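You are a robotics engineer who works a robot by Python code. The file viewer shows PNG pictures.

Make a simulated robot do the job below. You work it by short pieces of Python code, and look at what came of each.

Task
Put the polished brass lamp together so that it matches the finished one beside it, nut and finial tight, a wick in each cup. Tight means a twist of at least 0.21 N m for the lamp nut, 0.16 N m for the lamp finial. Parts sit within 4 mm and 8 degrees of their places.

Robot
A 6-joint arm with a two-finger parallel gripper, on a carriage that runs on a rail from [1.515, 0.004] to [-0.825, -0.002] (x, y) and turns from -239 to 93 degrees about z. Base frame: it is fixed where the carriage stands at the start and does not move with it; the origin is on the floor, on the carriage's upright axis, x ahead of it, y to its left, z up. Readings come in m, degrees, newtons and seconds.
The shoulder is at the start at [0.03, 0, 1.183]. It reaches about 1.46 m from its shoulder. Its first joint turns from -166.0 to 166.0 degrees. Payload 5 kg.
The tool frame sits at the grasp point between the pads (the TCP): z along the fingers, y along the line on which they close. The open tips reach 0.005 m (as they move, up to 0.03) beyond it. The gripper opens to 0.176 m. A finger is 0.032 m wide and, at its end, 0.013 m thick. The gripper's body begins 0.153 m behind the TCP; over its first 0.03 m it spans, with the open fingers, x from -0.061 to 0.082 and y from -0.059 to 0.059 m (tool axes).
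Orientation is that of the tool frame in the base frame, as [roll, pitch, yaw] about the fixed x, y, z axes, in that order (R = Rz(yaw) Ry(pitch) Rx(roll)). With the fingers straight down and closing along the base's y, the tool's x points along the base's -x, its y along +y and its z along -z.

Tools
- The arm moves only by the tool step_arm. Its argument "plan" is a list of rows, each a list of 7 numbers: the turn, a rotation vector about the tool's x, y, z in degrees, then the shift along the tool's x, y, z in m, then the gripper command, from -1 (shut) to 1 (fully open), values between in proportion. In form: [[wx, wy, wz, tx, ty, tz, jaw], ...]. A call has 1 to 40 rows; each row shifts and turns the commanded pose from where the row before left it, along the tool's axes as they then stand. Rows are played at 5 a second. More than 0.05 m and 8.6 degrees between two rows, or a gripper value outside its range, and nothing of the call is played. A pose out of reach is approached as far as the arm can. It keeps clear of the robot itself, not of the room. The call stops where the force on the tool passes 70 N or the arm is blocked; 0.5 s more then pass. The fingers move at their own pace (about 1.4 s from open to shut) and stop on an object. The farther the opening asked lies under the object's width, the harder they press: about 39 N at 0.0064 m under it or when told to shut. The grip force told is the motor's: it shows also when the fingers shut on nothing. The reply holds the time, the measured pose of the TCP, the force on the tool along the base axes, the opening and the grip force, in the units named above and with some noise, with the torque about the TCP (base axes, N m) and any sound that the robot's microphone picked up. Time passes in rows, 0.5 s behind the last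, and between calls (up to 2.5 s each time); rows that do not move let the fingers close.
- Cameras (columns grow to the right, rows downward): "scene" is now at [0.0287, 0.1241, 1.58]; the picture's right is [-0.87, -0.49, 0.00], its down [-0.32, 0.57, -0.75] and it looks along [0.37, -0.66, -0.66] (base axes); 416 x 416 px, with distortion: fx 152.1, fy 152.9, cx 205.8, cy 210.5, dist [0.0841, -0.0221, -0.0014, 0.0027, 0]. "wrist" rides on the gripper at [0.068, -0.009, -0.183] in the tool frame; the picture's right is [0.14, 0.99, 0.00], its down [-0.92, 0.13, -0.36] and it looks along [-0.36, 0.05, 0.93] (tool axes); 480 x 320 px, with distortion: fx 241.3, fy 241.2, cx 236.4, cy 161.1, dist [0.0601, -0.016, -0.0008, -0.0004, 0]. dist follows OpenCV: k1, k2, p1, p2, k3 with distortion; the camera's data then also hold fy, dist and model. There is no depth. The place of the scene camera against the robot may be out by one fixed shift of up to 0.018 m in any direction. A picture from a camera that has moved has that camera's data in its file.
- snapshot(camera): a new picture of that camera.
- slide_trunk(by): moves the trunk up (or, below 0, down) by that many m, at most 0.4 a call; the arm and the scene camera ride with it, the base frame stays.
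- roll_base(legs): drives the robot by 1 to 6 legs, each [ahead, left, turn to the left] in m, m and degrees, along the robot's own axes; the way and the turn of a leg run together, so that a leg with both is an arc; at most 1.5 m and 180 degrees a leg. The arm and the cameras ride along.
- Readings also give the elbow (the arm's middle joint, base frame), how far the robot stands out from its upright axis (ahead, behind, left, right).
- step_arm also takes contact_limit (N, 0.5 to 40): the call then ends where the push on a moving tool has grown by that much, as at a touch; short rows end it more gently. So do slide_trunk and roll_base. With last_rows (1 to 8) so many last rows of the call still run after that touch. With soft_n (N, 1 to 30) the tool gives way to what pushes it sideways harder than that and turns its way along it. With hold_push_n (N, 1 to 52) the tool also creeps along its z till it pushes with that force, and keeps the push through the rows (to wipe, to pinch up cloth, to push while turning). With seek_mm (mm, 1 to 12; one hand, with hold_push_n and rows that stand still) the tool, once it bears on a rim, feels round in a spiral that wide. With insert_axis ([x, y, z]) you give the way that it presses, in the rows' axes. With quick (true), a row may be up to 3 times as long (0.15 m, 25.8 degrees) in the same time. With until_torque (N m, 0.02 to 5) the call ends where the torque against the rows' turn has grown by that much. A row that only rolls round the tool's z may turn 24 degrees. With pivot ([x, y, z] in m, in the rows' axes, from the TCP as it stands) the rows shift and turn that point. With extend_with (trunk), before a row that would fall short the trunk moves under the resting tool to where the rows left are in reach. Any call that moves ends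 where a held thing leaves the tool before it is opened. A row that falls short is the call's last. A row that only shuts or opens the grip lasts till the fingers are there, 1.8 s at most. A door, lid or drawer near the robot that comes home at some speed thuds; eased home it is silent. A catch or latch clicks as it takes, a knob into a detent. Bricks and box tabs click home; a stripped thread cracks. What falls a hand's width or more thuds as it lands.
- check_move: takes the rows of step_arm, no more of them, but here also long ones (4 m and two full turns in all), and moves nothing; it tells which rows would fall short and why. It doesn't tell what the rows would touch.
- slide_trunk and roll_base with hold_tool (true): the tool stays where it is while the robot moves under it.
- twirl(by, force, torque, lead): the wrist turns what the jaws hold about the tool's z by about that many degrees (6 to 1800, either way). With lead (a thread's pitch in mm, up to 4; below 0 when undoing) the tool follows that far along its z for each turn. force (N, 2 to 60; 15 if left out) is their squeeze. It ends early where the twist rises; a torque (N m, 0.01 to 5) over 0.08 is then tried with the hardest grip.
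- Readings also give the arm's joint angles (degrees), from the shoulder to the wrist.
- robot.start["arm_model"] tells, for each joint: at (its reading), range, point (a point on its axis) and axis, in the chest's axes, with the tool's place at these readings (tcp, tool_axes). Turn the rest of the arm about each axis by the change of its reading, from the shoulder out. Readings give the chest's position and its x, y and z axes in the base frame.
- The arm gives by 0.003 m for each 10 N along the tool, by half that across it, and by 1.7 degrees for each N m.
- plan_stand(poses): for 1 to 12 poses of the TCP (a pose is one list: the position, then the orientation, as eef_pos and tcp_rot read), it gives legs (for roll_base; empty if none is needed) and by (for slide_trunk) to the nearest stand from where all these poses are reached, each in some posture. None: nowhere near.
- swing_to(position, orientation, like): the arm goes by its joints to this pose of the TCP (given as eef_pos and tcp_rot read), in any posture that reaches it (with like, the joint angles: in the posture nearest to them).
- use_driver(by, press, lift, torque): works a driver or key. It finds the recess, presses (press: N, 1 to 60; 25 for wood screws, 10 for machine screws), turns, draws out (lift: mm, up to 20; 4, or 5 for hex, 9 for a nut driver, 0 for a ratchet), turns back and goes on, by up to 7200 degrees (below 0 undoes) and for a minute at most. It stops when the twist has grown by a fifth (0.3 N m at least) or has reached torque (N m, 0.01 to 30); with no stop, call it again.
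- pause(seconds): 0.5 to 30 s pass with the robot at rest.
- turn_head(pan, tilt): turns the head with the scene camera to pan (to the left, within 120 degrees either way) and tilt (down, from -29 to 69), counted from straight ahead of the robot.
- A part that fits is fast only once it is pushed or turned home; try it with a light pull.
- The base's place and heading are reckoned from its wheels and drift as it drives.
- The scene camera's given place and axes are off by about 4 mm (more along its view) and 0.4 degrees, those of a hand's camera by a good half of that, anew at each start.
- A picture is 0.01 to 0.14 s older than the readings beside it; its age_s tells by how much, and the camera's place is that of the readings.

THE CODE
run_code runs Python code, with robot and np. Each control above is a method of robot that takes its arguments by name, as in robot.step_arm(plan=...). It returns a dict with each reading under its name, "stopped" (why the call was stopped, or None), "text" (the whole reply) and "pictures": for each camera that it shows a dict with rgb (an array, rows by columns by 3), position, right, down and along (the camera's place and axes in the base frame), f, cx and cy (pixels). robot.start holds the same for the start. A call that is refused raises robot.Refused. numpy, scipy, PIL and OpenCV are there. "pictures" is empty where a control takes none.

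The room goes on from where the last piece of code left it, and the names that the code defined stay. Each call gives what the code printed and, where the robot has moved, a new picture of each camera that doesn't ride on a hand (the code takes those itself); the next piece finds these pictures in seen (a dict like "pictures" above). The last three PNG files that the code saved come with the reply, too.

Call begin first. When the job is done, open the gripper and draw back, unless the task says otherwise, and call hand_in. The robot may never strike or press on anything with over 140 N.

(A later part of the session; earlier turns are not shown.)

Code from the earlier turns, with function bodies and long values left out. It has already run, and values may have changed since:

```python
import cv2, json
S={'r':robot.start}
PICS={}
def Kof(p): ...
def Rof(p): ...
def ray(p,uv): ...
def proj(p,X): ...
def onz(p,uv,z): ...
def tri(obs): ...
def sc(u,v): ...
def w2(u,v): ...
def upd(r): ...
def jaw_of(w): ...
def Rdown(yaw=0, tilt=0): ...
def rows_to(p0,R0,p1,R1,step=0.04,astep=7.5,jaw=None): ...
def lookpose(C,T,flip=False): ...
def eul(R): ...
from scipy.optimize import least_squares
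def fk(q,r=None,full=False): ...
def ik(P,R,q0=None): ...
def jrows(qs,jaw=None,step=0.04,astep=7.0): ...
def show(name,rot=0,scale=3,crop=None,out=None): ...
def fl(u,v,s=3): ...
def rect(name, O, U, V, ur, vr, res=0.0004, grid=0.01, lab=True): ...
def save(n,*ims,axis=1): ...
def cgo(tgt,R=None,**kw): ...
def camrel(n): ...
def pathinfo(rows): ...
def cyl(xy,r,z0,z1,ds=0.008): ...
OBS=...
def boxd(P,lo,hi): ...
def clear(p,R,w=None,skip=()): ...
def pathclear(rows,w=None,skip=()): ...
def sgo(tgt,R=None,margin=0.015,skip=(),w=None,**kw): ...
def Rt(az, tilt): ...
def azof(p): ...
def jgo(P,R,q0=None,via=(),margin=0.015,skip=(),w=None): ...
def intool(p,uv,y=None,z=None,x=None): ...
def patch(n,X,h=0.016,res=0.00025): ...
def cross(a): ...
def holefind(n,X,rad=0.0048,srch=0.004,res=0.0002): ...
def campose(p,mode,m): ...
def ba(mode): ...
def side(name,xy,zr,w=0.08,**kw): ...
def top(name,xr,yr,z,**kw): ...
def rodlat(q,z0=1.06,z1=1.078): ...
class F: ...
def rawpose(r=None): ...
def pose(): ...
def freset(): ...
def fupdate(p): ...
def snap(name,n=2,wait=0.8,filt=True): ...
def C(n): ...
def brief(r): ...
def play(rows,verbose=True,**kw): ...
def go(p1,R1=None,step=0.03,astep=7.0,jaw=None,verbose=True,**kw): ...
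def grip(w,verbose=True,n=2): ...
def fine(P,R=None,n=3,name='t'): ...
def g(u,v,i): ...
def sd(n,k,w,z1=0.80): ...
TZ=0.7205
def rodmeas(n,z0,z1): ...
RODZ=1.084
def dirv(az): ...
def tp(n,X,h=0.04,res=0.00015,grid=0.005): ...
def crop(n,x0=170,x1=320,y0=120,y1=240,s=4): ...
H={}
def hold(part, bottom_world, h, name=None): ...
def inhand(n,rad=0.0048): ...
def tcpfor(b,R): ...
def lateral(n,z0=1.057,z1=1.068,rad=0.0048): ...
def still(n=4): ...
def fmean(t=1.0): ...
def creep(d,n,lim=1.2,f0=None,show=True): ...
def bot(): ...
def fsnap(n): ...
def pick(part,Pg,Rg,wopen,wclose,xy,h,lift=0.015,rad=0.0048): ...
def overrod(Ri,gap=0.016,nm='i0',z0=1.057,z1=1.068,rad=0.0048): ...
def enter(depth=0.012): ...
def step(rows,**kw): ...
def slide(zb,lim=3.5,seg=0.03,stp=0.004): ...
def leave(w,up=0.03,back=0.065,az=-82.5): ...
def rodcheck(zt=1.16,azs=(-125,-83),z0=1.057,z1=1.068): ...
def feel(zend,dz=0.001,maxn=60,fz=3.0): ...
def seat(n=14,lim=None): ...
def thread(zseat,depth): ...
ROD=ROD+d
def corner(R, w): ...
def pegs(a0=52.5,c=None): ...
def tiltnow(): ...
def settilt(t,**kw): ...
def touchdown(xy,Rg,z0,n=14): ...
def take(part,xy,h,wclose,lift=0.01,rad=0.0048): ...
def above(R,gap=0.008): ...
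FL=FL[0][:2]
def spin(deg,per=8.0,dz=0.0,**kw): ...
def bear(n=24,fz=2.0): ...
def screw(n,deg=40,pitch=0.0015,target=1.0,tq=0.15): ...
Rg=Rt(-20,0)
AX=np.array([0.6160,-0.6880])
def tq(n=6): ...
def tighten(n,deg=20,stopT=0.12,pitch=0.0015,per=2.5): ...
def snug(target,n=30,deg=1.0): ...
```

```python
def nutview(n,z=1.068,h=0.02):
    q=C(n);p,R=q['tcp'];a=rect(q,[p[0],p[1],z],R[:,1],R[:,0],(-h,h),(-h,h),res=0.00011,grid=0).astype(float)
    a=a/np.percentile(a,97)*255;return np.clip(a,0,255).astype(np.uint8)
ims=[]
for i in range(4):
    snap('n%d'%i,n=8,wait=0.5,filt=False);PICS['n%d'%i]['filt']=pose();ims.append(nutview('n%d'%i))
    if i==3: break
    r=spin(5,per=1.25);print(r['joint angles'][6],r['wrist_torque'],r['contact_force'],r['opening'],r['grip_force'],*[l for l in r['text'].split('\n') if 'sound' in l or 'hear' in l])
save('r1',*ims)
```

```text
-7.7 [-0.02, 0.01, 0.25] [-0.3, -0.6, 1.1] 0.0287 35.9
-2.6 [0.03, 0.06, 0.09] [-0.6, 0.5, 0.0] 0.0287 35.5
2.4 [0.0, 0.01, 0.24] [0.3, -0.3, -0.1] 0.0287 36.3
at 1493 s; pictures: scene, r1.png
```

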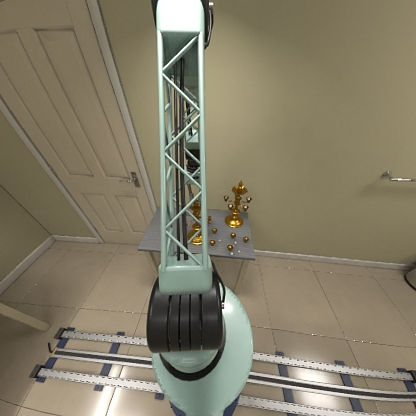

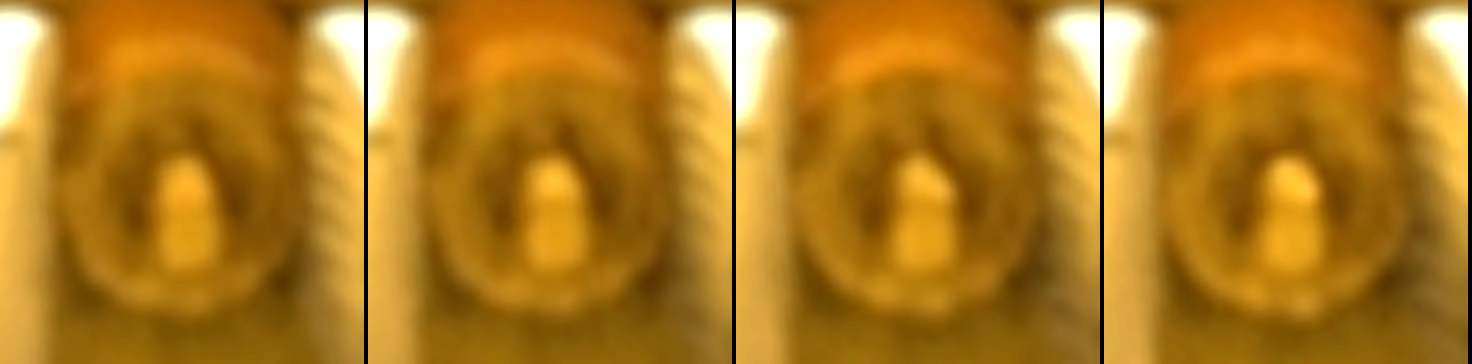

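```python
from scipy.ndimage import map_coordinates,gaussian_filter1d
def polar(n,z=1.068,r0=0.010,r1=0.017):
    q=C(n);p,R=q['tcp'];th=np.radians(np.arange(0,360,0.5));rs=np.arange(r0,r1,0.0001)
    c=np.array([p[0],p[1],z])-0.0007*R[:,0]
    X=c+rs[:,None,None]*(np.cos(th)[None,:,None]*R[:,0]+np.sin(th)[None,:,None]*R[:,1])
    uv=proj(q,X.reshape(-1,3));g=q['rgb'].astype(float)[...,:2].sum(2)
    return map_coordinates(g,[uv[:,1],uv[:,0]],order=3).reshape(len(rs),-1)
ims=[]
for i in range(4):
    a=polar('n%d'%i);a=a-gaussian_filter1d(a,20,axis=1,mode='wrap')
    ims.append(np.repeat(np.clip(128+a*22,0,255).astype(np.uint8)[...,None],3,2))
save('r1',*[cv2.resize(i,None,fx=2,fy=2) for i in ims],axis=0)
```

```text
at 1493 s; pictures: r1.png
```

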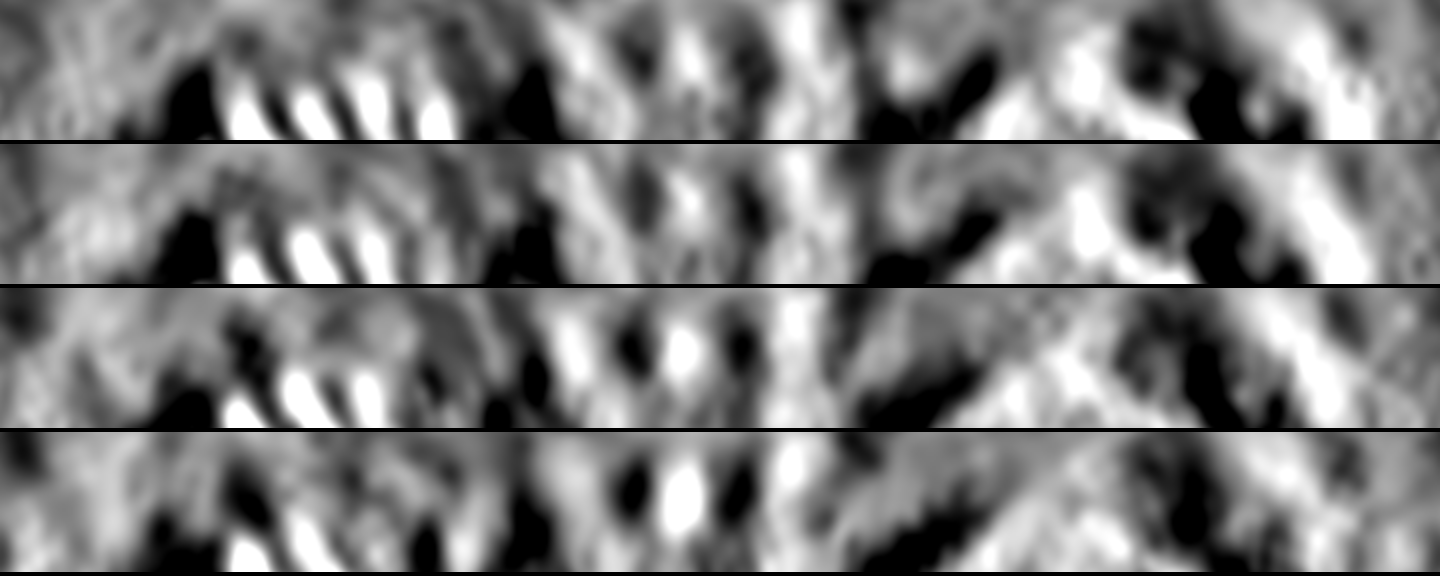

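```python
ims=[]
def strip(n):
    a=polar(n);a=a-gaussian_filter1d(a,20,axis=1,mode='wrap');return cv2.resize(np.repeat(np.clip(128+a*22,0,255).astype(np.uint8)[...,None],3,2),None,fx=2,fy=1)
ims=[strip('n3')];last=[]
for i in range(10):
    r=spin(4,per=1.0);last.append(r['wrist_torque'][2])
    print(r['joint angles'][6],r['wrist_torque'],r['contact_force'],r['opening'],r['grip_force'],r['stopped'],*[l for l in r['text'].split('\n') if 'sound' in l or 'hear' in l])
    snap('n',n=6,wait=0.5,filt=False);PICS['n']['filt']=pose();ims.append(strip('n'));print('   rest',S['r']['wrist_torque'][2])
    if len(last)>1 and min(last[-2:])>0.31: break
save('r1',*ims,axis=0)
```

```text
6.0 [0.01, 0.0, 0.24] [0.2, 0.4, -0.3] 0.0284 35.6 None
   rest 0.22
9.8 [-0.01, -0.02, 0.2] [0.6, 0.9, 0.7] 0.0284 35.8 None
   rest 0.11
13.4 [0.27, -0.05, 0.24] [0.6, 3.7, 2.1] 0.0284 36.2 None
   rest 0.1
18.0 [0.0, 0.0, 0.29] [1.4, -0.1, -0.3] 0.0284 36.5 None
   rest 0.13
22.0 [-0.15, 0.09, 0.18] [0.7, 1.5, 0.2] 0.0284 36.1 None
   rest 0.12
25.8 [0.03, -0.04, 0.33] [3.7, 0.7, -0.8] 0.0284 36.3 None
   rest 0.17
30.2 [0.08, -0.04, 0.33] [3.1, -0.3, 0.6] 0.029 36.3 None
   rest 0.14
at 1504 s; pictures: scene, r1.png
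```

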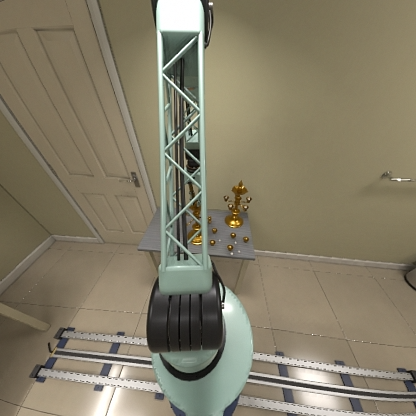

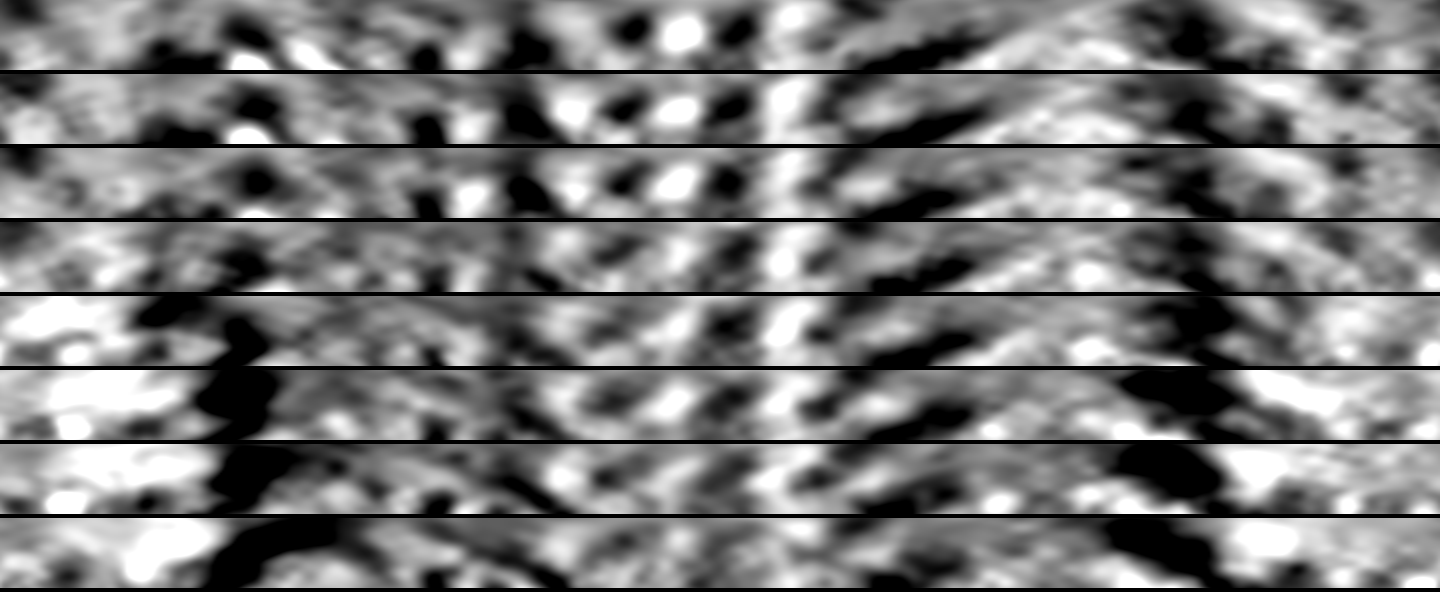

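```python
save('r1',*[rect(C(n),[ROD[0],ROD[1],1.061],[1,0,0],[0,1,0],(-.09,.09),(-.09,.09),res=0.0003) for n in('n0','n')])
print(tq(4))
r=spin(10,per=1.0,until_torque=0.22);print(r['text'],r['stopped'])
```

```text
(array([ 0.0075, -0.01  ,  0.105 ]), array([0.6325, 0.0325, 0.1025]))
time_s: 1507.1
eef_pos: [0.6173, -0.6882, 1.0894]
tcp_rot: [180.0, -0.1, 66.2]
contact_force: [1.9, -0.4, 0.3]
wrist_torque: [0.04, -0.05, -0.07]
opening: 0.0285
grip_force: 36.6
joint angles: [82.8, 38.7, 0.0, 114.1, 0.1, 27.2, 31.2]
elbow: [0.585, -0.4345, 1.8195]
joints allow a turn about the tool's z of: [140.0, -200.0]
trunk travel left (down, up): [-0.308, 0.042]
robot x, y, heading: [0.4944, 0.0031, 0.5]
stands out: [1.25, 1.551, 0.29, 0.753]
chest position: [0.4952, 0.0015, 1.342]
chest axes: [[1.0, 0.0056, 0.0], [-0.0056, 1.0, 0.0], [0.0, 0.0, 1.0]]
head pan, tilt: [-85.0, 40.9]
stopped in row 3: the torque grew by the amount asked; the commanded pose is now the measured one stopped in row 3: the torque grew by the amount asked; the commanded pose is now the measured one
at 1507 s; pictures: scene, r1.png
```

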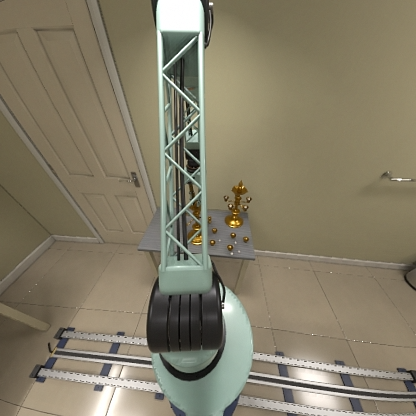

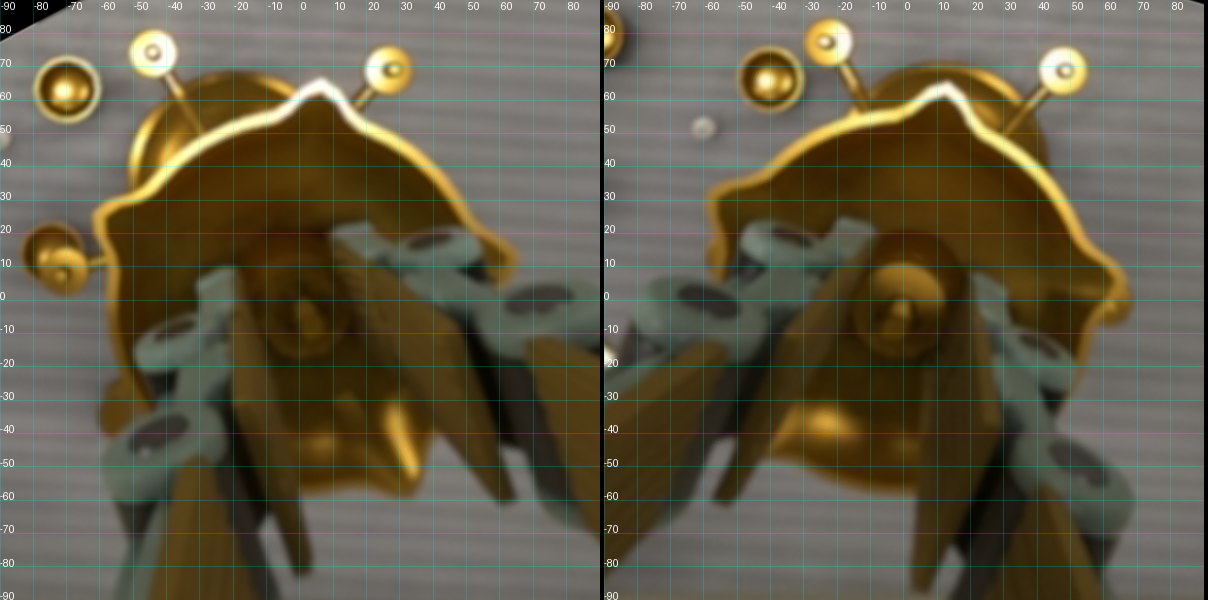

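```python
grip(0.045,verbose=False);go(F.p+[0,0,0.03],step=0.01,verbose=False)
grip(0.176,verbose=False)
Rg=Rt(-90,0);fine(np.r_[AX,1.12],Rg,n=4,name='t0')
def headings(n):
    q=C(n);out=[]
    a=rect(q,[AX[0],AX[1],1.062],[1,0,0],[0,1,0],(-.08,.08),(-.08,.08),res=0.00025)
    b=rect(q,[AX[0],AX[1],0.932],[1,0,0],[0,1,0],(-.12,.12),(0.0,.12),res=0.0003)
    return a,b
save('r1',*headings('t0'))
```

```text
fine err [ 0.15 -0.07  0.08] sd 0.34
at 1516 s; pictures: scene, r1.png
```

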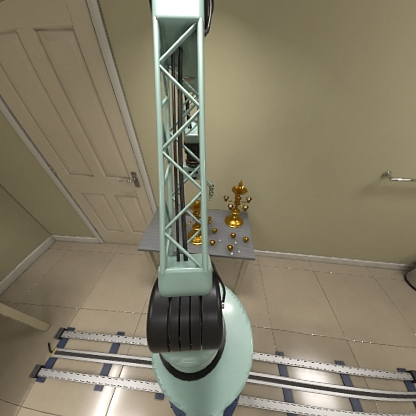

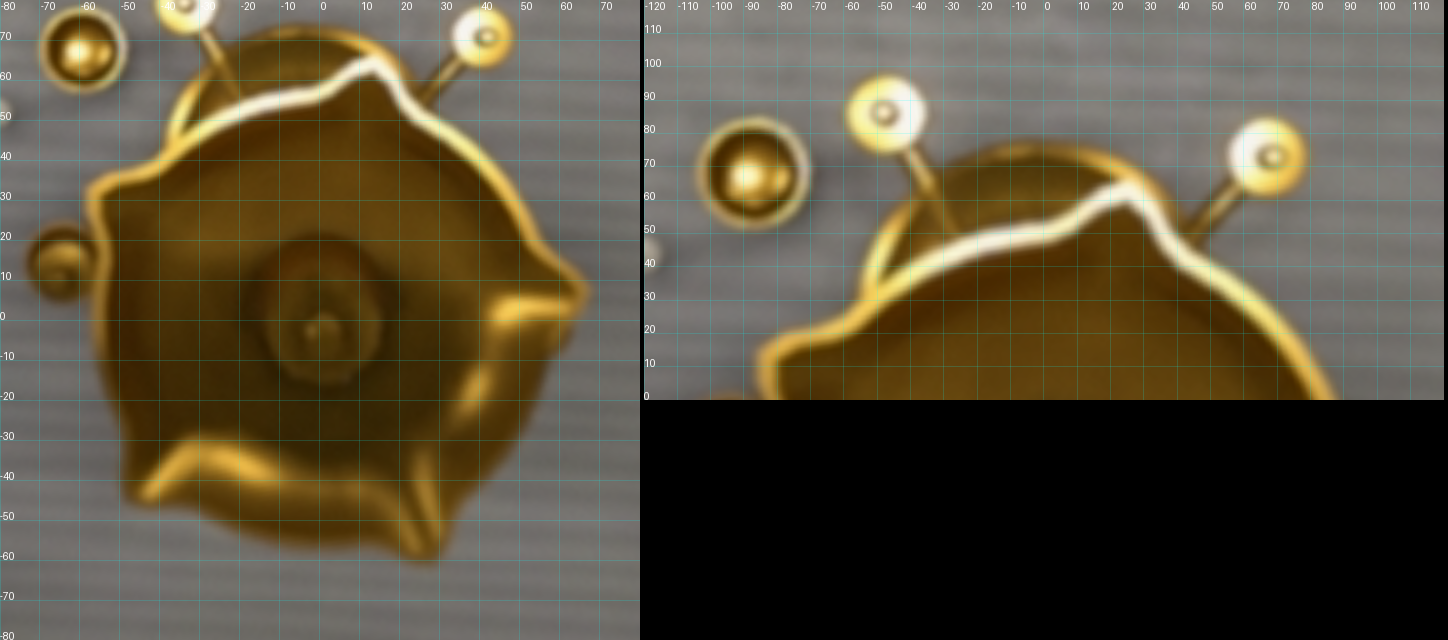

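```python
snap('t0',n=8,wait=0.5)
Rg=Rt(-84,0);grip(0.145,verbose=False)
go(np.r_[AX,1.075],Rg,step=0.005,contact_limit=3,verbose=False);fine(np.r_[AX,1.0675],Rg,name='t')
grip(0.119,n=4)
for i in range(4):
    r=spin(-3.2,per=0.8);print(r['joint angles'][6],r['tcp_rot'],r['wrist_torque'],r['contact_force'],r['opening'],r['grip_force'],r['stopped'],*[l for l in r['text'].split('\n') if 'sound' in l or 'hear' in l])
    if abs(r['wrist_torque'][2])>0.7: break
grip(0.15,verbose=False);go(F.p+[0,0,0.04],step=0.01,verbose=False);grip(0.176,verbose=False)
Rg=Rt(-90,0);fine(np.r_[AX,1.12],Rg,n=3,name='t1');snap('t1',n=8,wait=0.5)
save('r1',*headings('t1'))
save('r2',strip('t0'),strip('t1'),axis=0)
save('r3',nutview('t0'),nutview('t1'))
```

```text
fine err [ 0.29 -0.13 -0.25] sd 0.35
t 1525.0 est [ 0.6163 -0.6881  1.0672] pos [0.617, -0.6888, 1.0669] rot [180.0, 0.2, 96.1] F [-0.41, -0.07, 0.27] open 0.1244 gf 22.8 stop None
-0.8 [179.9, 0.3, 98.2] [-0.03, -0.05, -0.6] [0.0, 0.6, -0.3] 0.1244 22.4 None
-3.9 [179.9, 0.2, 101.1] [-0.02, 0.04, -0.53] [0.5, -0.6, -0.3] 0.1244 22.8 None
-7.3 [179.9, 0.3, 104.6] [-0.02, 0.0, -0.54] [0.4, -0.1, 0.3] 0.1244 22.3 None
-10.5 [180.0, 0.1, 107.8] [-0.02, -0.01, -0.53] [0.0, 0.3, -0.1] 0.1244 23.1 None
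fine err [-0.41  0.07  0.02] sd 0.36
at 1537 s; pictures: scene, r1.png, r2.png, r3.png
```

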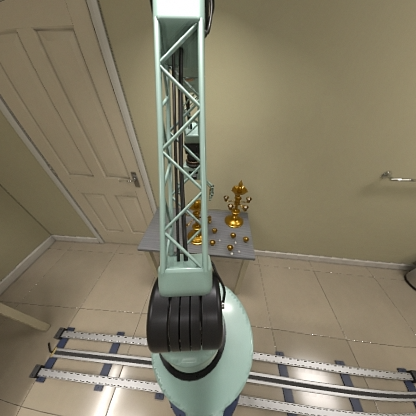

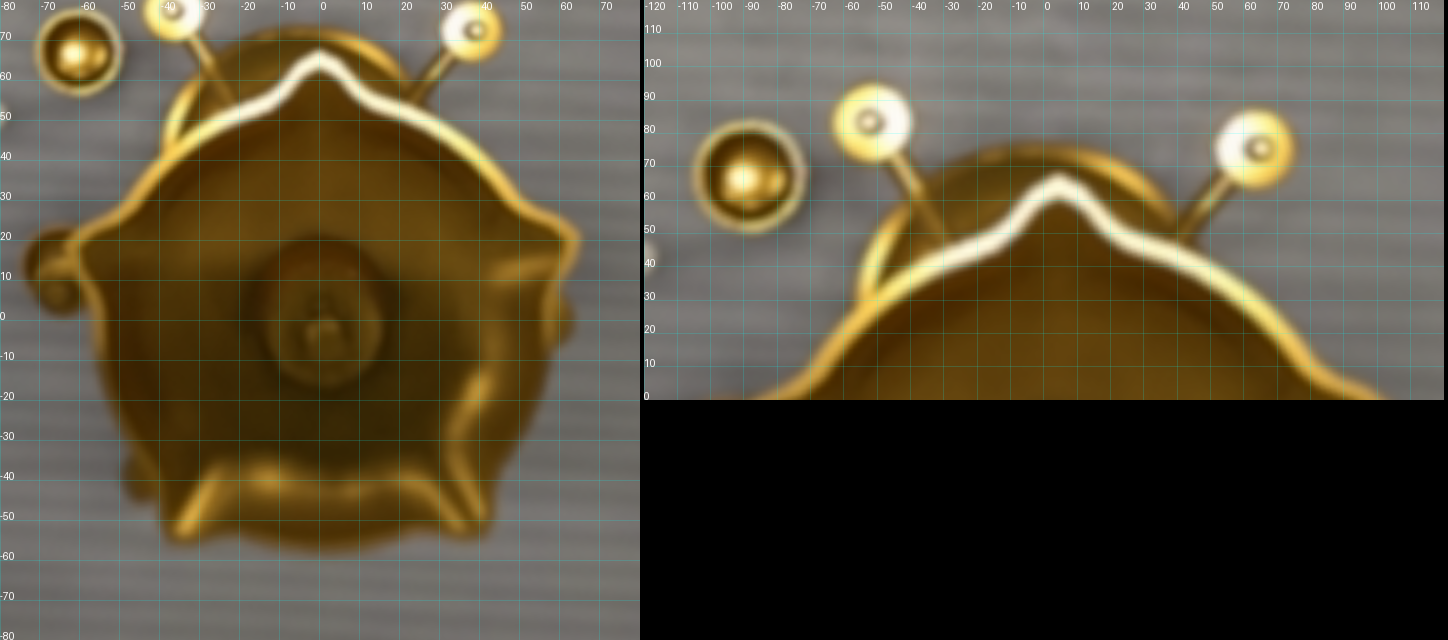

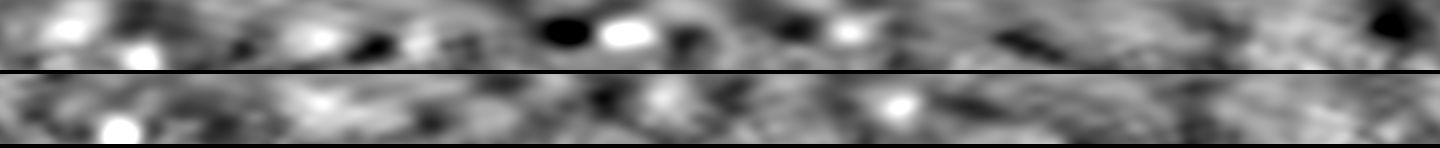

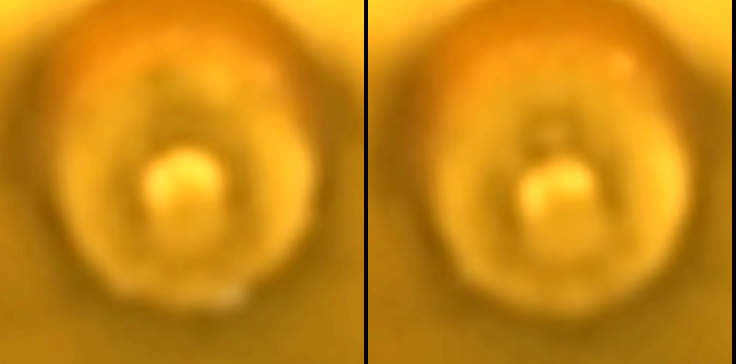

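```python
grip(0.042,verbose=False)
Rg=Rt(-75,0)
go(np.r_[AX,1.094],Rg,step=0.004,contact_limit=3,verbose=False);fine(np.r_[AX,1.0888],Rg,n=3,name='t')
grip(0.018,n=4);last=[]
for i in range(6):
    r=spin(3,per=1.0);last.append(r['wrist_torque'][2])
    print(r['joint angles'][6],r['wrist_torque'],r['contact_force'],r['opening'],r['grip_force'],r['stopped'],*[l for l in r['text'].split('\n') if 'sound' in l or 'hear' in l])
    if len(last)>2 and np.mean(last[-2:])>0.32: break
grip(0.045,verbose=False);go(F.p+[0,0,0.03],step=0.01,verbose=False);grip(0.176,verbose=False)
Rg=Rt(-90,0);fine(np.r_[AX,1.12],Rg,n=3,name='t2');snap('t2',n=8,wait=0.5)
save('r1',*headings('t2'))
save('r2',strip('t0'),strip('t1'),strip('t2'),axis=0)
```

```text
fine err [-0.23  0.21  0.05] sd 0.35
t 1545.1 est [ 0.6158 -0.6878  1.0889] pos [0.6162, -0.6883, 1.0892] rot [-179.9, 0.1, 104.8] F [1.05, 0.29, 0.14] open 0.0284 gf 37.7 stop None
-4.8 [0.04, -0.01, 0.24] [0.3, 0.0, 0.4] 0.0284 37.6 None
-1.9 [0.03, 0.0, 0.29] [-0.2, -0.1, 0.3] 0.0284 37.5 None
1.1 [0.02, 0.0, 0.29] [-0.2, -0.5, -0.2] 0.0292 37.8 None
4.2 [-0.01, -0.01, 0.32] [-0.7, -0.6, 0.2] 0.0292 36.9 None
7.0 [-0.01, 0.01, 0.3] [0.2, -0.5, -0.5] 0.0292 37.0 None
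10.2 [-0.04, 0.0, 0.3] [0.0, -0.9, -1.1] 0.0292 37.7 None
fine err [-0.02 -0.33  0.17] sd 0.35
at 1558 s; pictures: scene, r1.png, r2.png
```

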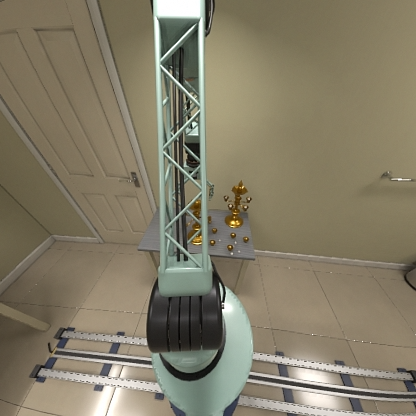

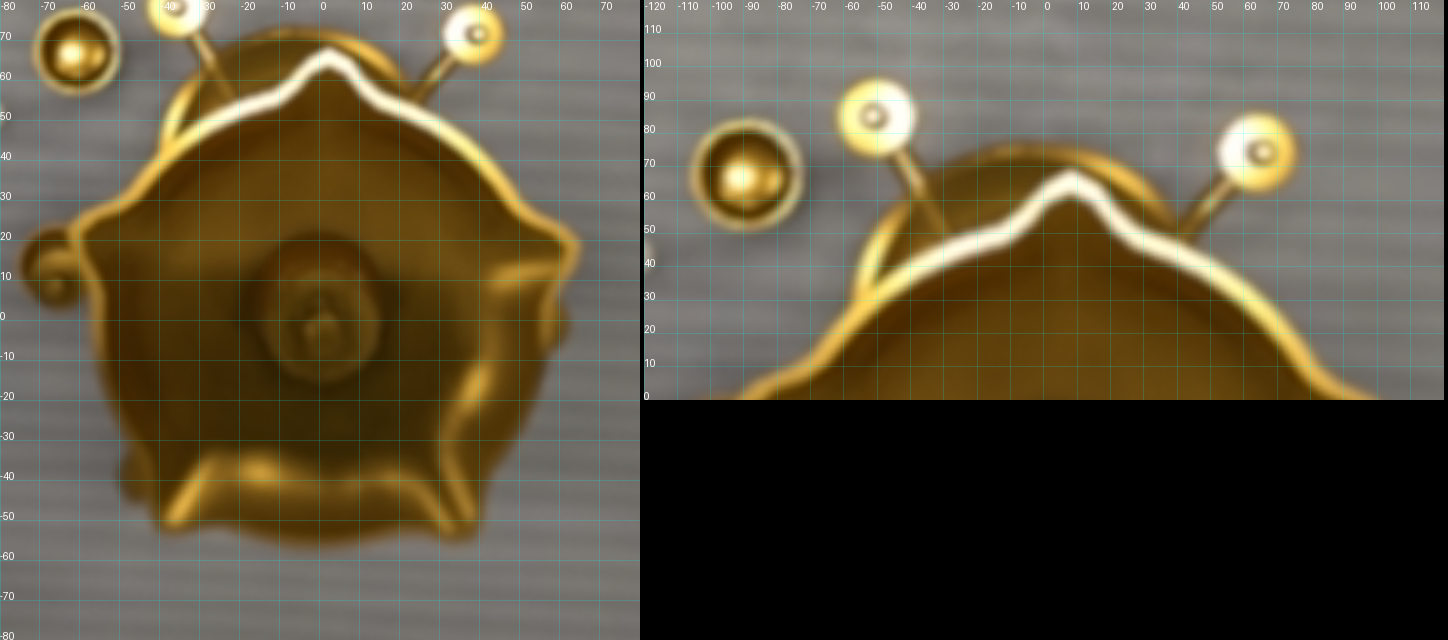

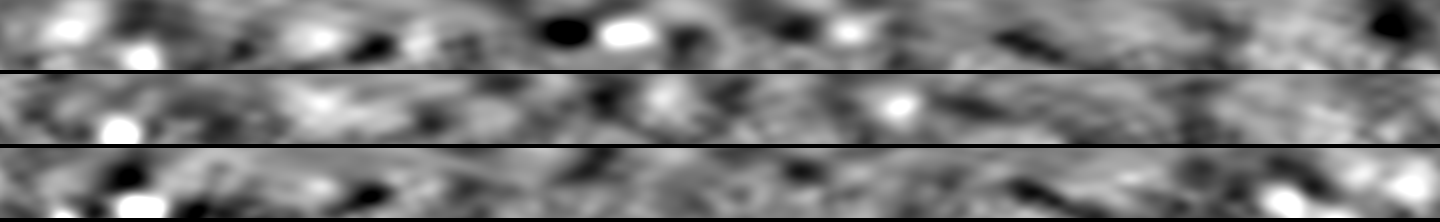

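```python
A0=48.8
def spiderobs(a0):
    P=pegs(a0,AX);return np.concatenate([cyl(p[:2],0.013,0.915,0.938) for p in P]+[np.array([[*(AX+t*(p[:2]-AX)),z] for t in np.linspace(0,1,12) for z in(0.92,0.943)]) for p in P])
OBS['spider']=spiderobs(A0);OBS.pop('finial',None)
OBS['lamp']=np.r_[np.concatenate([cyl(p[:2],0.025,0.915,0.99) for p in pegs(52.5,FL)]),cyl(FL,0.10,0.915,0.945,.015),cyl(FL,0.068,1.03,1.065,.015),cyl(FL,0.015,1.06,1.147),cyl(FL,0.085,TZ,0.76,.015),cyl(FL,0.04,TZ,1.03,.015)]
FIN=np.array([0.5267,-0.862])
for az in range(-180,91,15):
    o=[clear(np.r_[FIN,z],Rt(az,0),0.05) for z in(0.765,0.85,0.93)]
    print(az,{k:min(min(c[k]) for c in o) for k in('lamp','spider','stack','wall')})
```

```text
-180 {'lamp': 0.039, 'spider': 0.004, 'stack': 0.04, 'wall': 0.108}
-165 {'lamp': 0.053, 'spider': 0.0, 'stack': 0.031, 'wall': 0.094}
-150 {'lamp': 0.046, 'spider': 0.0, 'stack': 0.022, 'wall': 0.085}
-135 {'lamp': 0.033, 'spider': 0.0, 'stack': 0.02, 'wall': 0.083}
-120 {'lamp': 0.029, 'spider': 0.0, 'stack': 0.028, 'wall': 0.087}
-105 {'lamp': 0.027, 'spider': 0.0, 'stack': 0.025, 'wall': 0.097}
-90 {'lamp': 0.034, 'spider': 0.007, 'stack': 0.028, 'wall': 0.113}
-75 {'lamp': 0.048, 'spider': 0.016, 'stack': 0.028, 'wall': 0.097}
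-60 {'lamp': 0.041, 'spider': 0.025, 'stack': 0.036, 'wall': 0.087}
-45 {'lamp': 0.031, 'spider': 0.028, 'stack': 0.049, 'wall': 0.083}
-30 {'lamp': 0.023, 'spider': 0.025, 'stack': 0.058, 'wall': 0.085}
-15 {'lamp': 0.015, 'spider': 0.014, 'stack': 0.054, 'wall': 0.094}
0 {'lamp': 0.014, 'spider': 0.009, 'stack': 0.04, 'wall': 0.108}
15 {'lamp': 0.018, 'spider': 0.021, 'stack': 0.033, 'wall': 0.094}
30 {'lamp': 0.021, 'spider': 0.031, 'stack': 0.039, 'wall': 0.085}
45 {'lamp': 0.018, 'spider': 0.034, 'stack': 0.054, 'wall': 0.076}
60 {'lamp': 0.022, 'spider': 0.03, 'stack': 0.063, 'wall': 0.069}
75 {'lamp': 0.026, 'spider': 0.018, 'stack': 0.059, 'wall': 0.07}
90 {'lamp': 0.034, 'spider': 0.008, 'stack': 0.044, 'wall': 0.078}
at 1558 s; pictures: none, as the robot has not moved
```

```python
Rg=Rt(-48,0)
sgo(np.r_[AX,1.15],Rg,verbose=False,margin=0.005);grip(0.05,verbose=False)
sgo(np.r_[FIN,1.15],Rg,verbose=False,margin=0.005)
sgo(np.r_[FIN,0.86],Rg,step=0.02,verbose=False)
fine(np.r_[FIN,0.835],Rg,n=4,name='m0')
save('r1',tp('m0',np.r_[FIN,0.7615],0.025,0.0001),tp('m0',np.r_[FIN,0.7945],0.025,0.0001),side('c5',FIN,(0.71,0.81),0.025,res=0.0002,grid=0.005))
```

```text
fine err [ 0.19 -0.02 -0.02] sd 0.34
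at 1571 s; pictures: scene, r1.png
```

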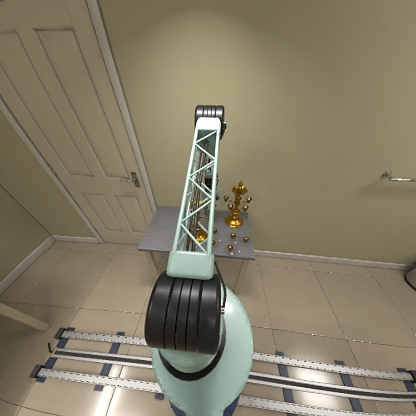

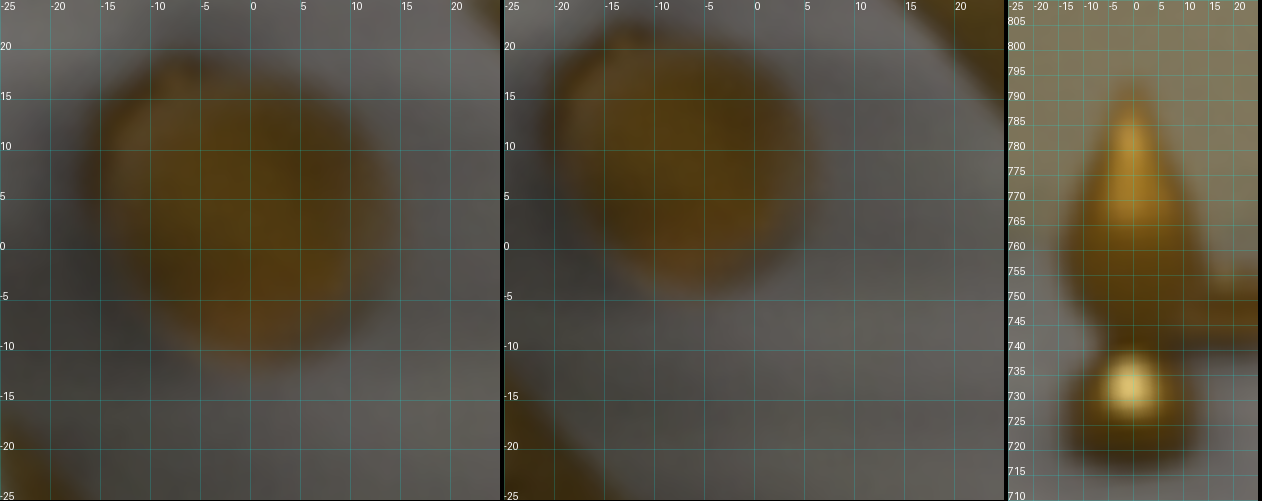

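```python
def circfit(n,X,r0,a0=0,a1=360,dr=0.004,kind='sat'):
    q=C(n);c=np.array(X,float)
    for it in range(3):
        th=np.radians(np.arange(a0,a1,4));rs=np.arange(r0-dr,r0+dr,0.0001)
        P=c+rs[:,None,None]*np.stack([np.cos(th),np.sin(th),0*th],1)[None]
        uv=proj(q,P.reshape(-1,3));im=q['rgb'].astype(float)
        g=(im[...,0]-im[...,2])/(im[...,0]+im[...,2]+10) if kind=='sat' else im.sum(2)/765
        v=map_coordinates(g,[uv[:,1],uv[:,0]],order=3).reshape(len(rs),-1)
        d=-np.gradient(gaussian_filter1d(v,5,axis=0),axis=0);r=rs[d.argmax(0)];w=np.clip(d.max(0)/np.median(d.max(0)),0,1)
        s=least_squares(lambda x:w*(x[0]*np.cos(th)+x[1]*np.sin(th)+x[2]-r*1000),[0,0,r0*1000],loss='cauchy',f_scale=0.3)
        c=c+[s.x[0]/1000,s.x[1]/1000,0];r0=s.x[2]/1000
    return c,round(r0*1000,2),round(float(np.median(abs(s.fun))),2)
c1=circfit('m0',np.r_[FIN+[0.0005,0.0027],0.7615],0.015,190,440);print(c1)
sgo(np.r_[FIN,0.96],verbose=False);sgo(np.r_[FIN,0.96],Rt(45,0),verbose=False)
fine(np.r_[FIN,0.835],Rt(45,0),n=4,name='m1')
c2=circfit('m1',c1[0],0.015,283,533);print(c2)
print(tri([(C('m0'),proj(C('m0'),c1[0])[0]),(C('m1'),proj(C('m1'),c2[0])[0])]))
save('r1',tp('m0',c1[0],0.025,0.0001),tp('m1',c1[0],0.025,0.0001))
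```

```text
(array([ 0.528 , -0.8595,  0.7615]), np.float64(12.83), 0.27)
fine err [-0.1  -0.1   0.44] sd 0.34
(array([ 0.5281, -0.8603,  0.7615]), np.float64(13.05), 0.2)
(array([ 0.5285, -0.8599,  0.7593]), [array([-0., -0.]), array([-0.,  0.])])
at 1583 s; pictures: scene, r1.png
```

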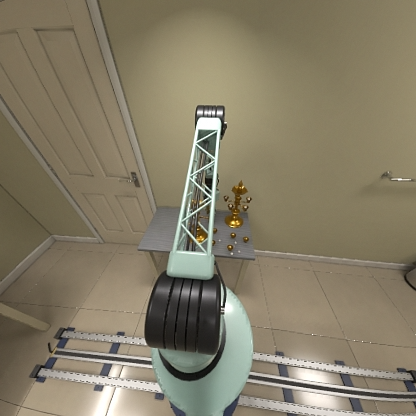

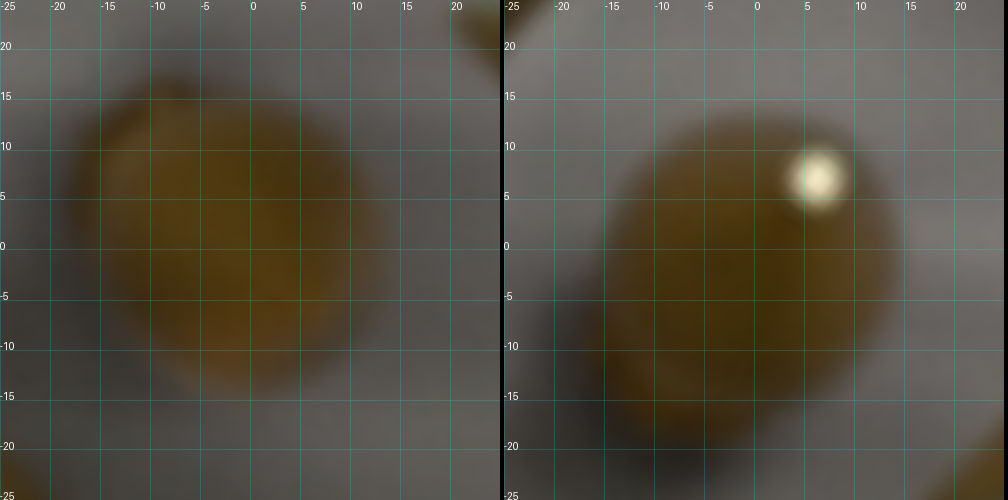

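```python
q=C('m1');print(onz(q,proj(q,c1[0]+[0.0063,0.007,0])[0],0.794))
FIN=np.array([0.5278,-0.8600]);Rg=Rt(45,0);Pg=np.r_[FIN,0.771]
r=go(Pg+[0,0,0.006],Rg,step=0.005,contact_limit=3,verbose=False);assert not r['stopped']
fine(Pg,Rg,name='p0');hold('finial',np.r_[FIN,TZ],0.074);print(H['b'])
grip(0.023,n=4);fsnap('p1');H['b'][1]=0
go(F.p+[0,0,0.015],step=0.003,verbose=False);snap('p2');brief(S['r'])
save('r1',crop('p0',y0=100),crop('p1',y0=100),crop('p2',y0=100))
```

```text
[ 0.5281 -0.8605  0.794 ]
fine err [ 0.04  0.19 -0.18] sd 0.34
[ 0.0002 -0.0001  0.0503]
t 1590.5 est [ 0.5278 -0.8598  0.7708] pos [0.5281, -0.8603, 0.7702] rot [179.9, 0.1, -135.0] F [0.53, -0.13, 0.09] open 0.0303 gf 38.4 stop None
t 1593.6 est [ 0.5274 -0.8598  0.7857] pos [0.5266, -0.8598, 0.7858] rot [179.9, 0.0, -135.0] F [-0.11, 0.11, -2.16] open 0.0303 gf 37.2 stop None
at 1594 s; pictures: scene, r1.png
```

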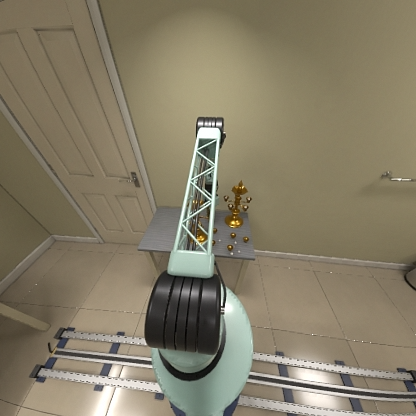

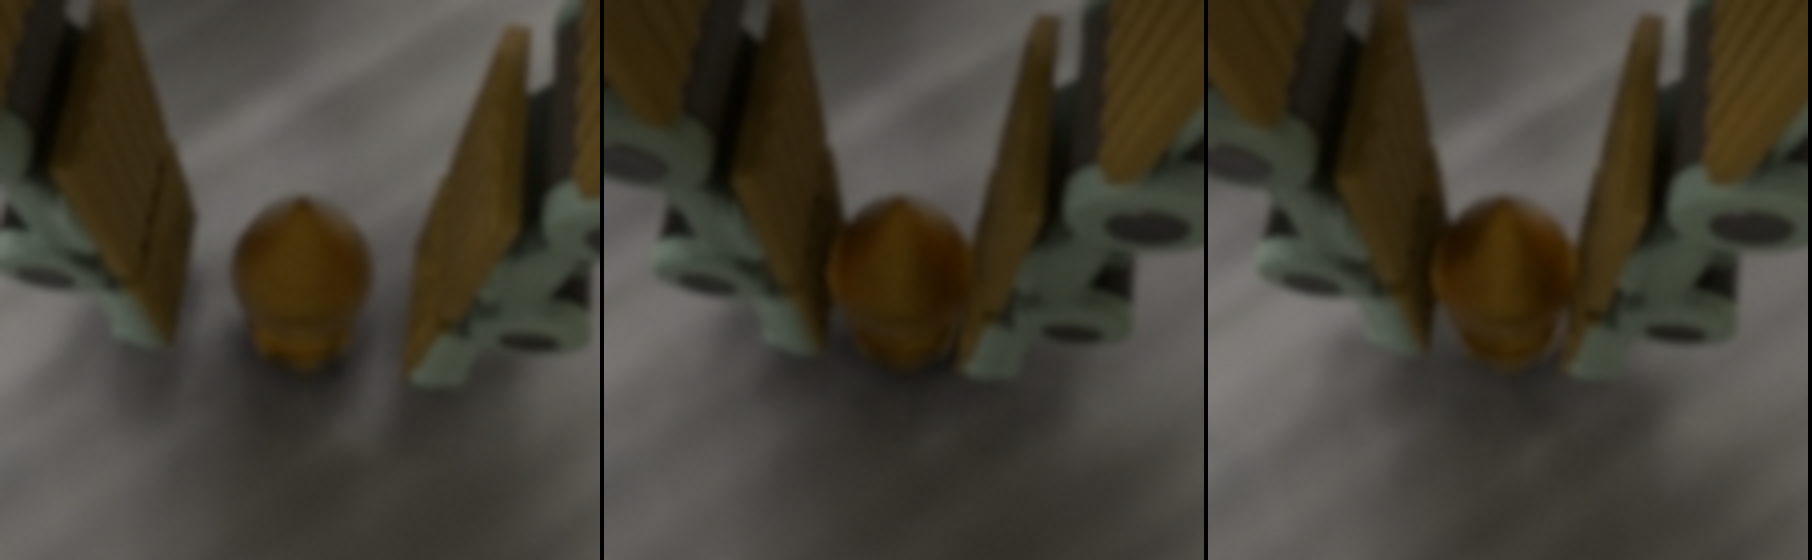

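```python
sgo([F.p[0],F.p[1],1.17],step=0.02,verbose=False)
Rg=Rt(75,0);ROD=np.array([0.6161,-0.6881])
sgo(np.r_[ROD,1.17],Rg,step=0.015,astep=4,verbose=False)
fine(tcpfor([ROD[0],ROD[1],RODZ+0.004],Rg),Rg,n=5,name='i0');print(S['r']['joint angles'],S['r']['tcp_rot'])
S['f0']=fmean(1.5);print(S['f0'])
print(bear(n=26),bot())
fsnap('i1');save('r1',crop('i0',y0=100),crop('i1',y0=100));brief(S['r'])
```

```text
fine err [-0.05  0.04 -0.06] sd 0.32
[82.8, 34.9, 0.0, 113.3, 0.0, 31.6, -157.6] [179.9, 0.0, -104.9]
[-0.02  0.07 -2.29]
[ 0.6161 -0.6881  1.0839] [0.1 0.4 1.6]
[ 0.6161 -0.6881  1.0834] [-1.8 -0.   5.4]
[ 0.6157 -0.6881  1.0834] [-0.7  0.   4.9]
True [ 0.6157 -0.6881  1.0834]
t 1616.5 est [ 0.6157 -0.6879  1.1338] pos [0.6165, -0.6866, 1.1361] rot [-180.0, 0.0, -104.9] F [-0.57, 0.25, 2.57] open 0.0303 gf 37.3 stop None
at 1617 s; pictures: scene, r1.png
```

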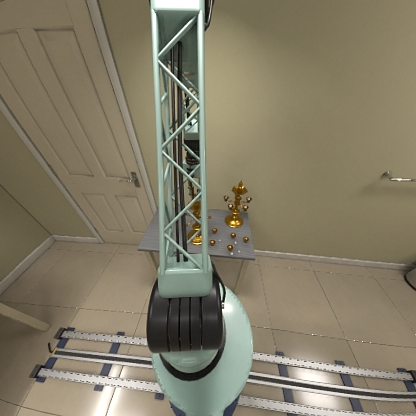

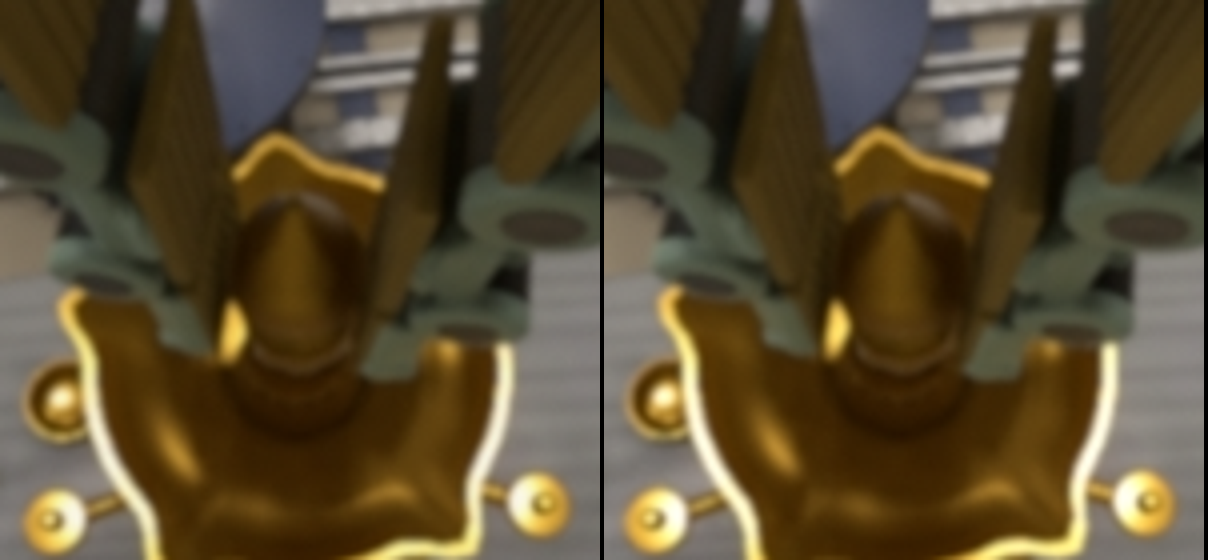

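```python
def probe(c,offs,ztop,zlow,fz=1.2):
    for o in offs:
        go(F.p+[0,0,ztop-bot()[2]],verbose=False,step=0.003)
        go(F.p+np.r_[np.array(c)+np.array(o)/1000-bot()[:2],0],verbose=False,step=0.002)
        hit=None
        while bot()[2]>zlow+1e-5:
            step(rows_to(*pose(),F.p+[0,0,-0.0007],F.R));df=fmean(0.6)-S['f0']*[0,0,1]
            if df[2]>fz: hit=df;break
        print(o,np.round(bot(),4),np.round(df,1),'HIT' if hit is not None else 'free')
        if hit is None: return True
    return False
ring=[(-1.3,0),(-0.7,-1.2),(-0.7,1.2),(0.7,-1.2),(0.7,1.2),(1.3,0)]
print(probe(ROD,ring,1.0865,1.0815))
```

```text
(-1.3, 0) [ 0.6148 -0.6881  1.0837] [-0.2 -1.1  2. ] HIT
(-0.7, -1.2) [ 0.6154 -0.6893  1.0809] [-1.   0.1 -0.3] free
True
at 1632 s; pictures: scene
```

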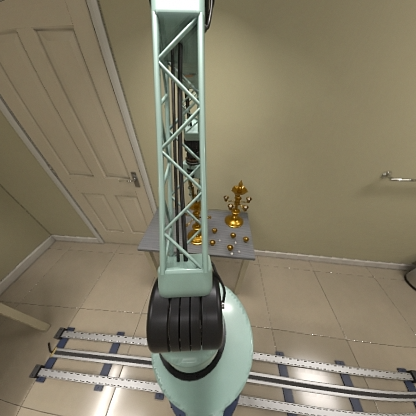

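```python
print(bear(n=20),bot())
fsnap('i2')
screw(8)
fsnap('i3');save('r1',crop('i2',y0=100),crop('i3',y0=100));brief(S['r'])
```

```text
[ 0.6154 -0.6893  1.0759] [-4.3 -1.4 -0.5]
[ 0.615  -0.6894  1.0749] [-0.9 -0.5  2.2]
[ 0.6147 -0.6896  1.0749] [-0.7 -0.   2.3]
True [ 0.6147 -0.6896  1.0749]
j7 -117.4 [ 0.6147 -0.6895  1.0747] read z 1.1264 [ 0.  -0.2  2.2] Tz 0.02 -0.05 
j7 -77.5 [ 0.6146 -0.6894  1.0746] read z 1.1263 [-0.4  3.   2.6] Tz 0.02 -0.01 
j7 -37.6 [ 0.6146 -0.6888  1.0749] read z 1.1257 [ 0.4  0.5 -0.9] Tz 0.05 0.0 
j7 2.4 [ 0.6147 -0.6888  1.0742] read z 1.1255 [3.5 0.9 2.1] Tz 0.01 0.04 
j7 42.6 [ 0.6153 -0.6887  1.074 ] read z 1.1249 [ 0.2 -0.1  2.2] Tz 0.04 -0.02 
j7 82.9 [ 0.6154 -0.6888  1.0742] read z 1.1247 [-0.4  0.6 -1.1] Tz 0.04 0.0 
j7 122.5 [ 0.6153 -0.6889  1.0734] read z 1.126 [ 0.5 -3.1 -1. ] Tz 0.04 0.0 
j7 162.7 [ 0.6153 -0.6894  1.0727] read z 1.1259 [ 0.1 -0.2  2.5] Tz 0.02 0.0 
t 1660.3 est [ 0.6153 -0.6893  1.1234] pos [0.6164, -0.6896, 1.1259] rot [-180.0, 0.0, -65.0] F [-0.2, 0.12, 0.22] open 0.0303 gf 37.6 stop None
at 1660 s; pictures: scene, r1.png
```

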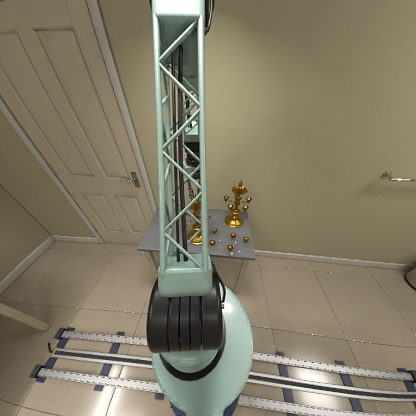

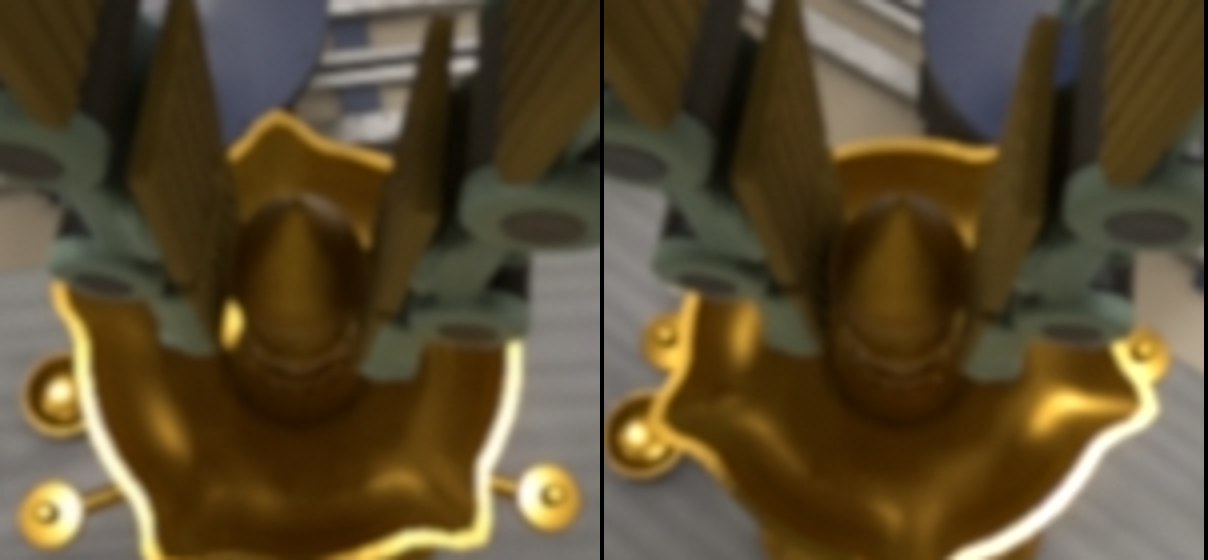

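```python
go(F.p+[0,0,0.0016],verbose=False);print('pull',fmean()-S['f0']*[0,0,1]);go(F.p+[0,0,-0.0016],verbose=False)
AX=np.array([0.6153,-0.6888])
def stroke(wo=0.042,wc=0.026,pitch=0.0015,tqs=0.11):
    grip(wo,verbose=False)
    spin(-(S['r']['joint angles'][6]+158),per=20)
    go(np.r_[AX,F.p[2]],Rt(np.degrees(np.arctan2(-F.R[1,0],-F.R[0,0])),0),verbose=False);upd(robot.pause(seconds=0.5))
    grip(wc,n=3,verbose=False)
    for k in range(4):
        r=spin(80,per=6,dz=pitch*80/360,until_torque=tqs)
        print(r['joint angles'][6],'z',r['eef_pos'][2],r['wrist_torque'],r['contact_force'],r['grip_force'],(r['stopped'] or '')[:60],*[l for l in r['text'].split('\n') if 'sound' in l or 'hear' in l])
        if r['stopped']: return True
    return False
for i in range(5):
    if stroke(): break
print(i,bot())
```

```text
pull [ 0.59 -2.52 -0.92]
-78.0 z 1.125 [0.01, -0.01, 0.03] [-0.3, 0.6, 0.5] 18.6 
1.6 z 1.1249 [0.02, 0.02, 0.04] [0.0, -1.0, -0.1] 18.0 
81.9 z 1.1246 [-0.02, -0.01, -0.01] [0.2, 0.8, -3.1] 17.8 
161.7 z 1.1244 [-0.01, 0.0, 0.01] [-0.2, 1.4, -3.4] 18.9 
-77.8 z 1.1252 [0.06, -0.03, 0.03] [-0.6, -0.6, 0.2] 17.4 
1.9 z 1.1245 [0.01, 0.03, 0.03] [1.5, -3.3, -0.4] 17.8 
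81.8 z 1.1249 [-0.03, 0.03, -0.04] [-4.3, 0.9, 0.1] 17.9 
161.6 z 1.1247 [-0.01, 0.11, 0.01] [-2.4, 3.5, -0.9] 17.7 
-78.0 z 1.1248 [-0.01, 0.0, 0.05] [0.4, 0.6, 0.3] 21.1 
-53.8 z 1.1247 [-0.03, 0.01, -0.12] [1.7, -0.9, 0.0] 21.6 stopped in row 6: the torque grew by the amount asked; the c
2 [ 0.6159 -0.6884  1.0744]
at 1714 s; pictures: scene
```

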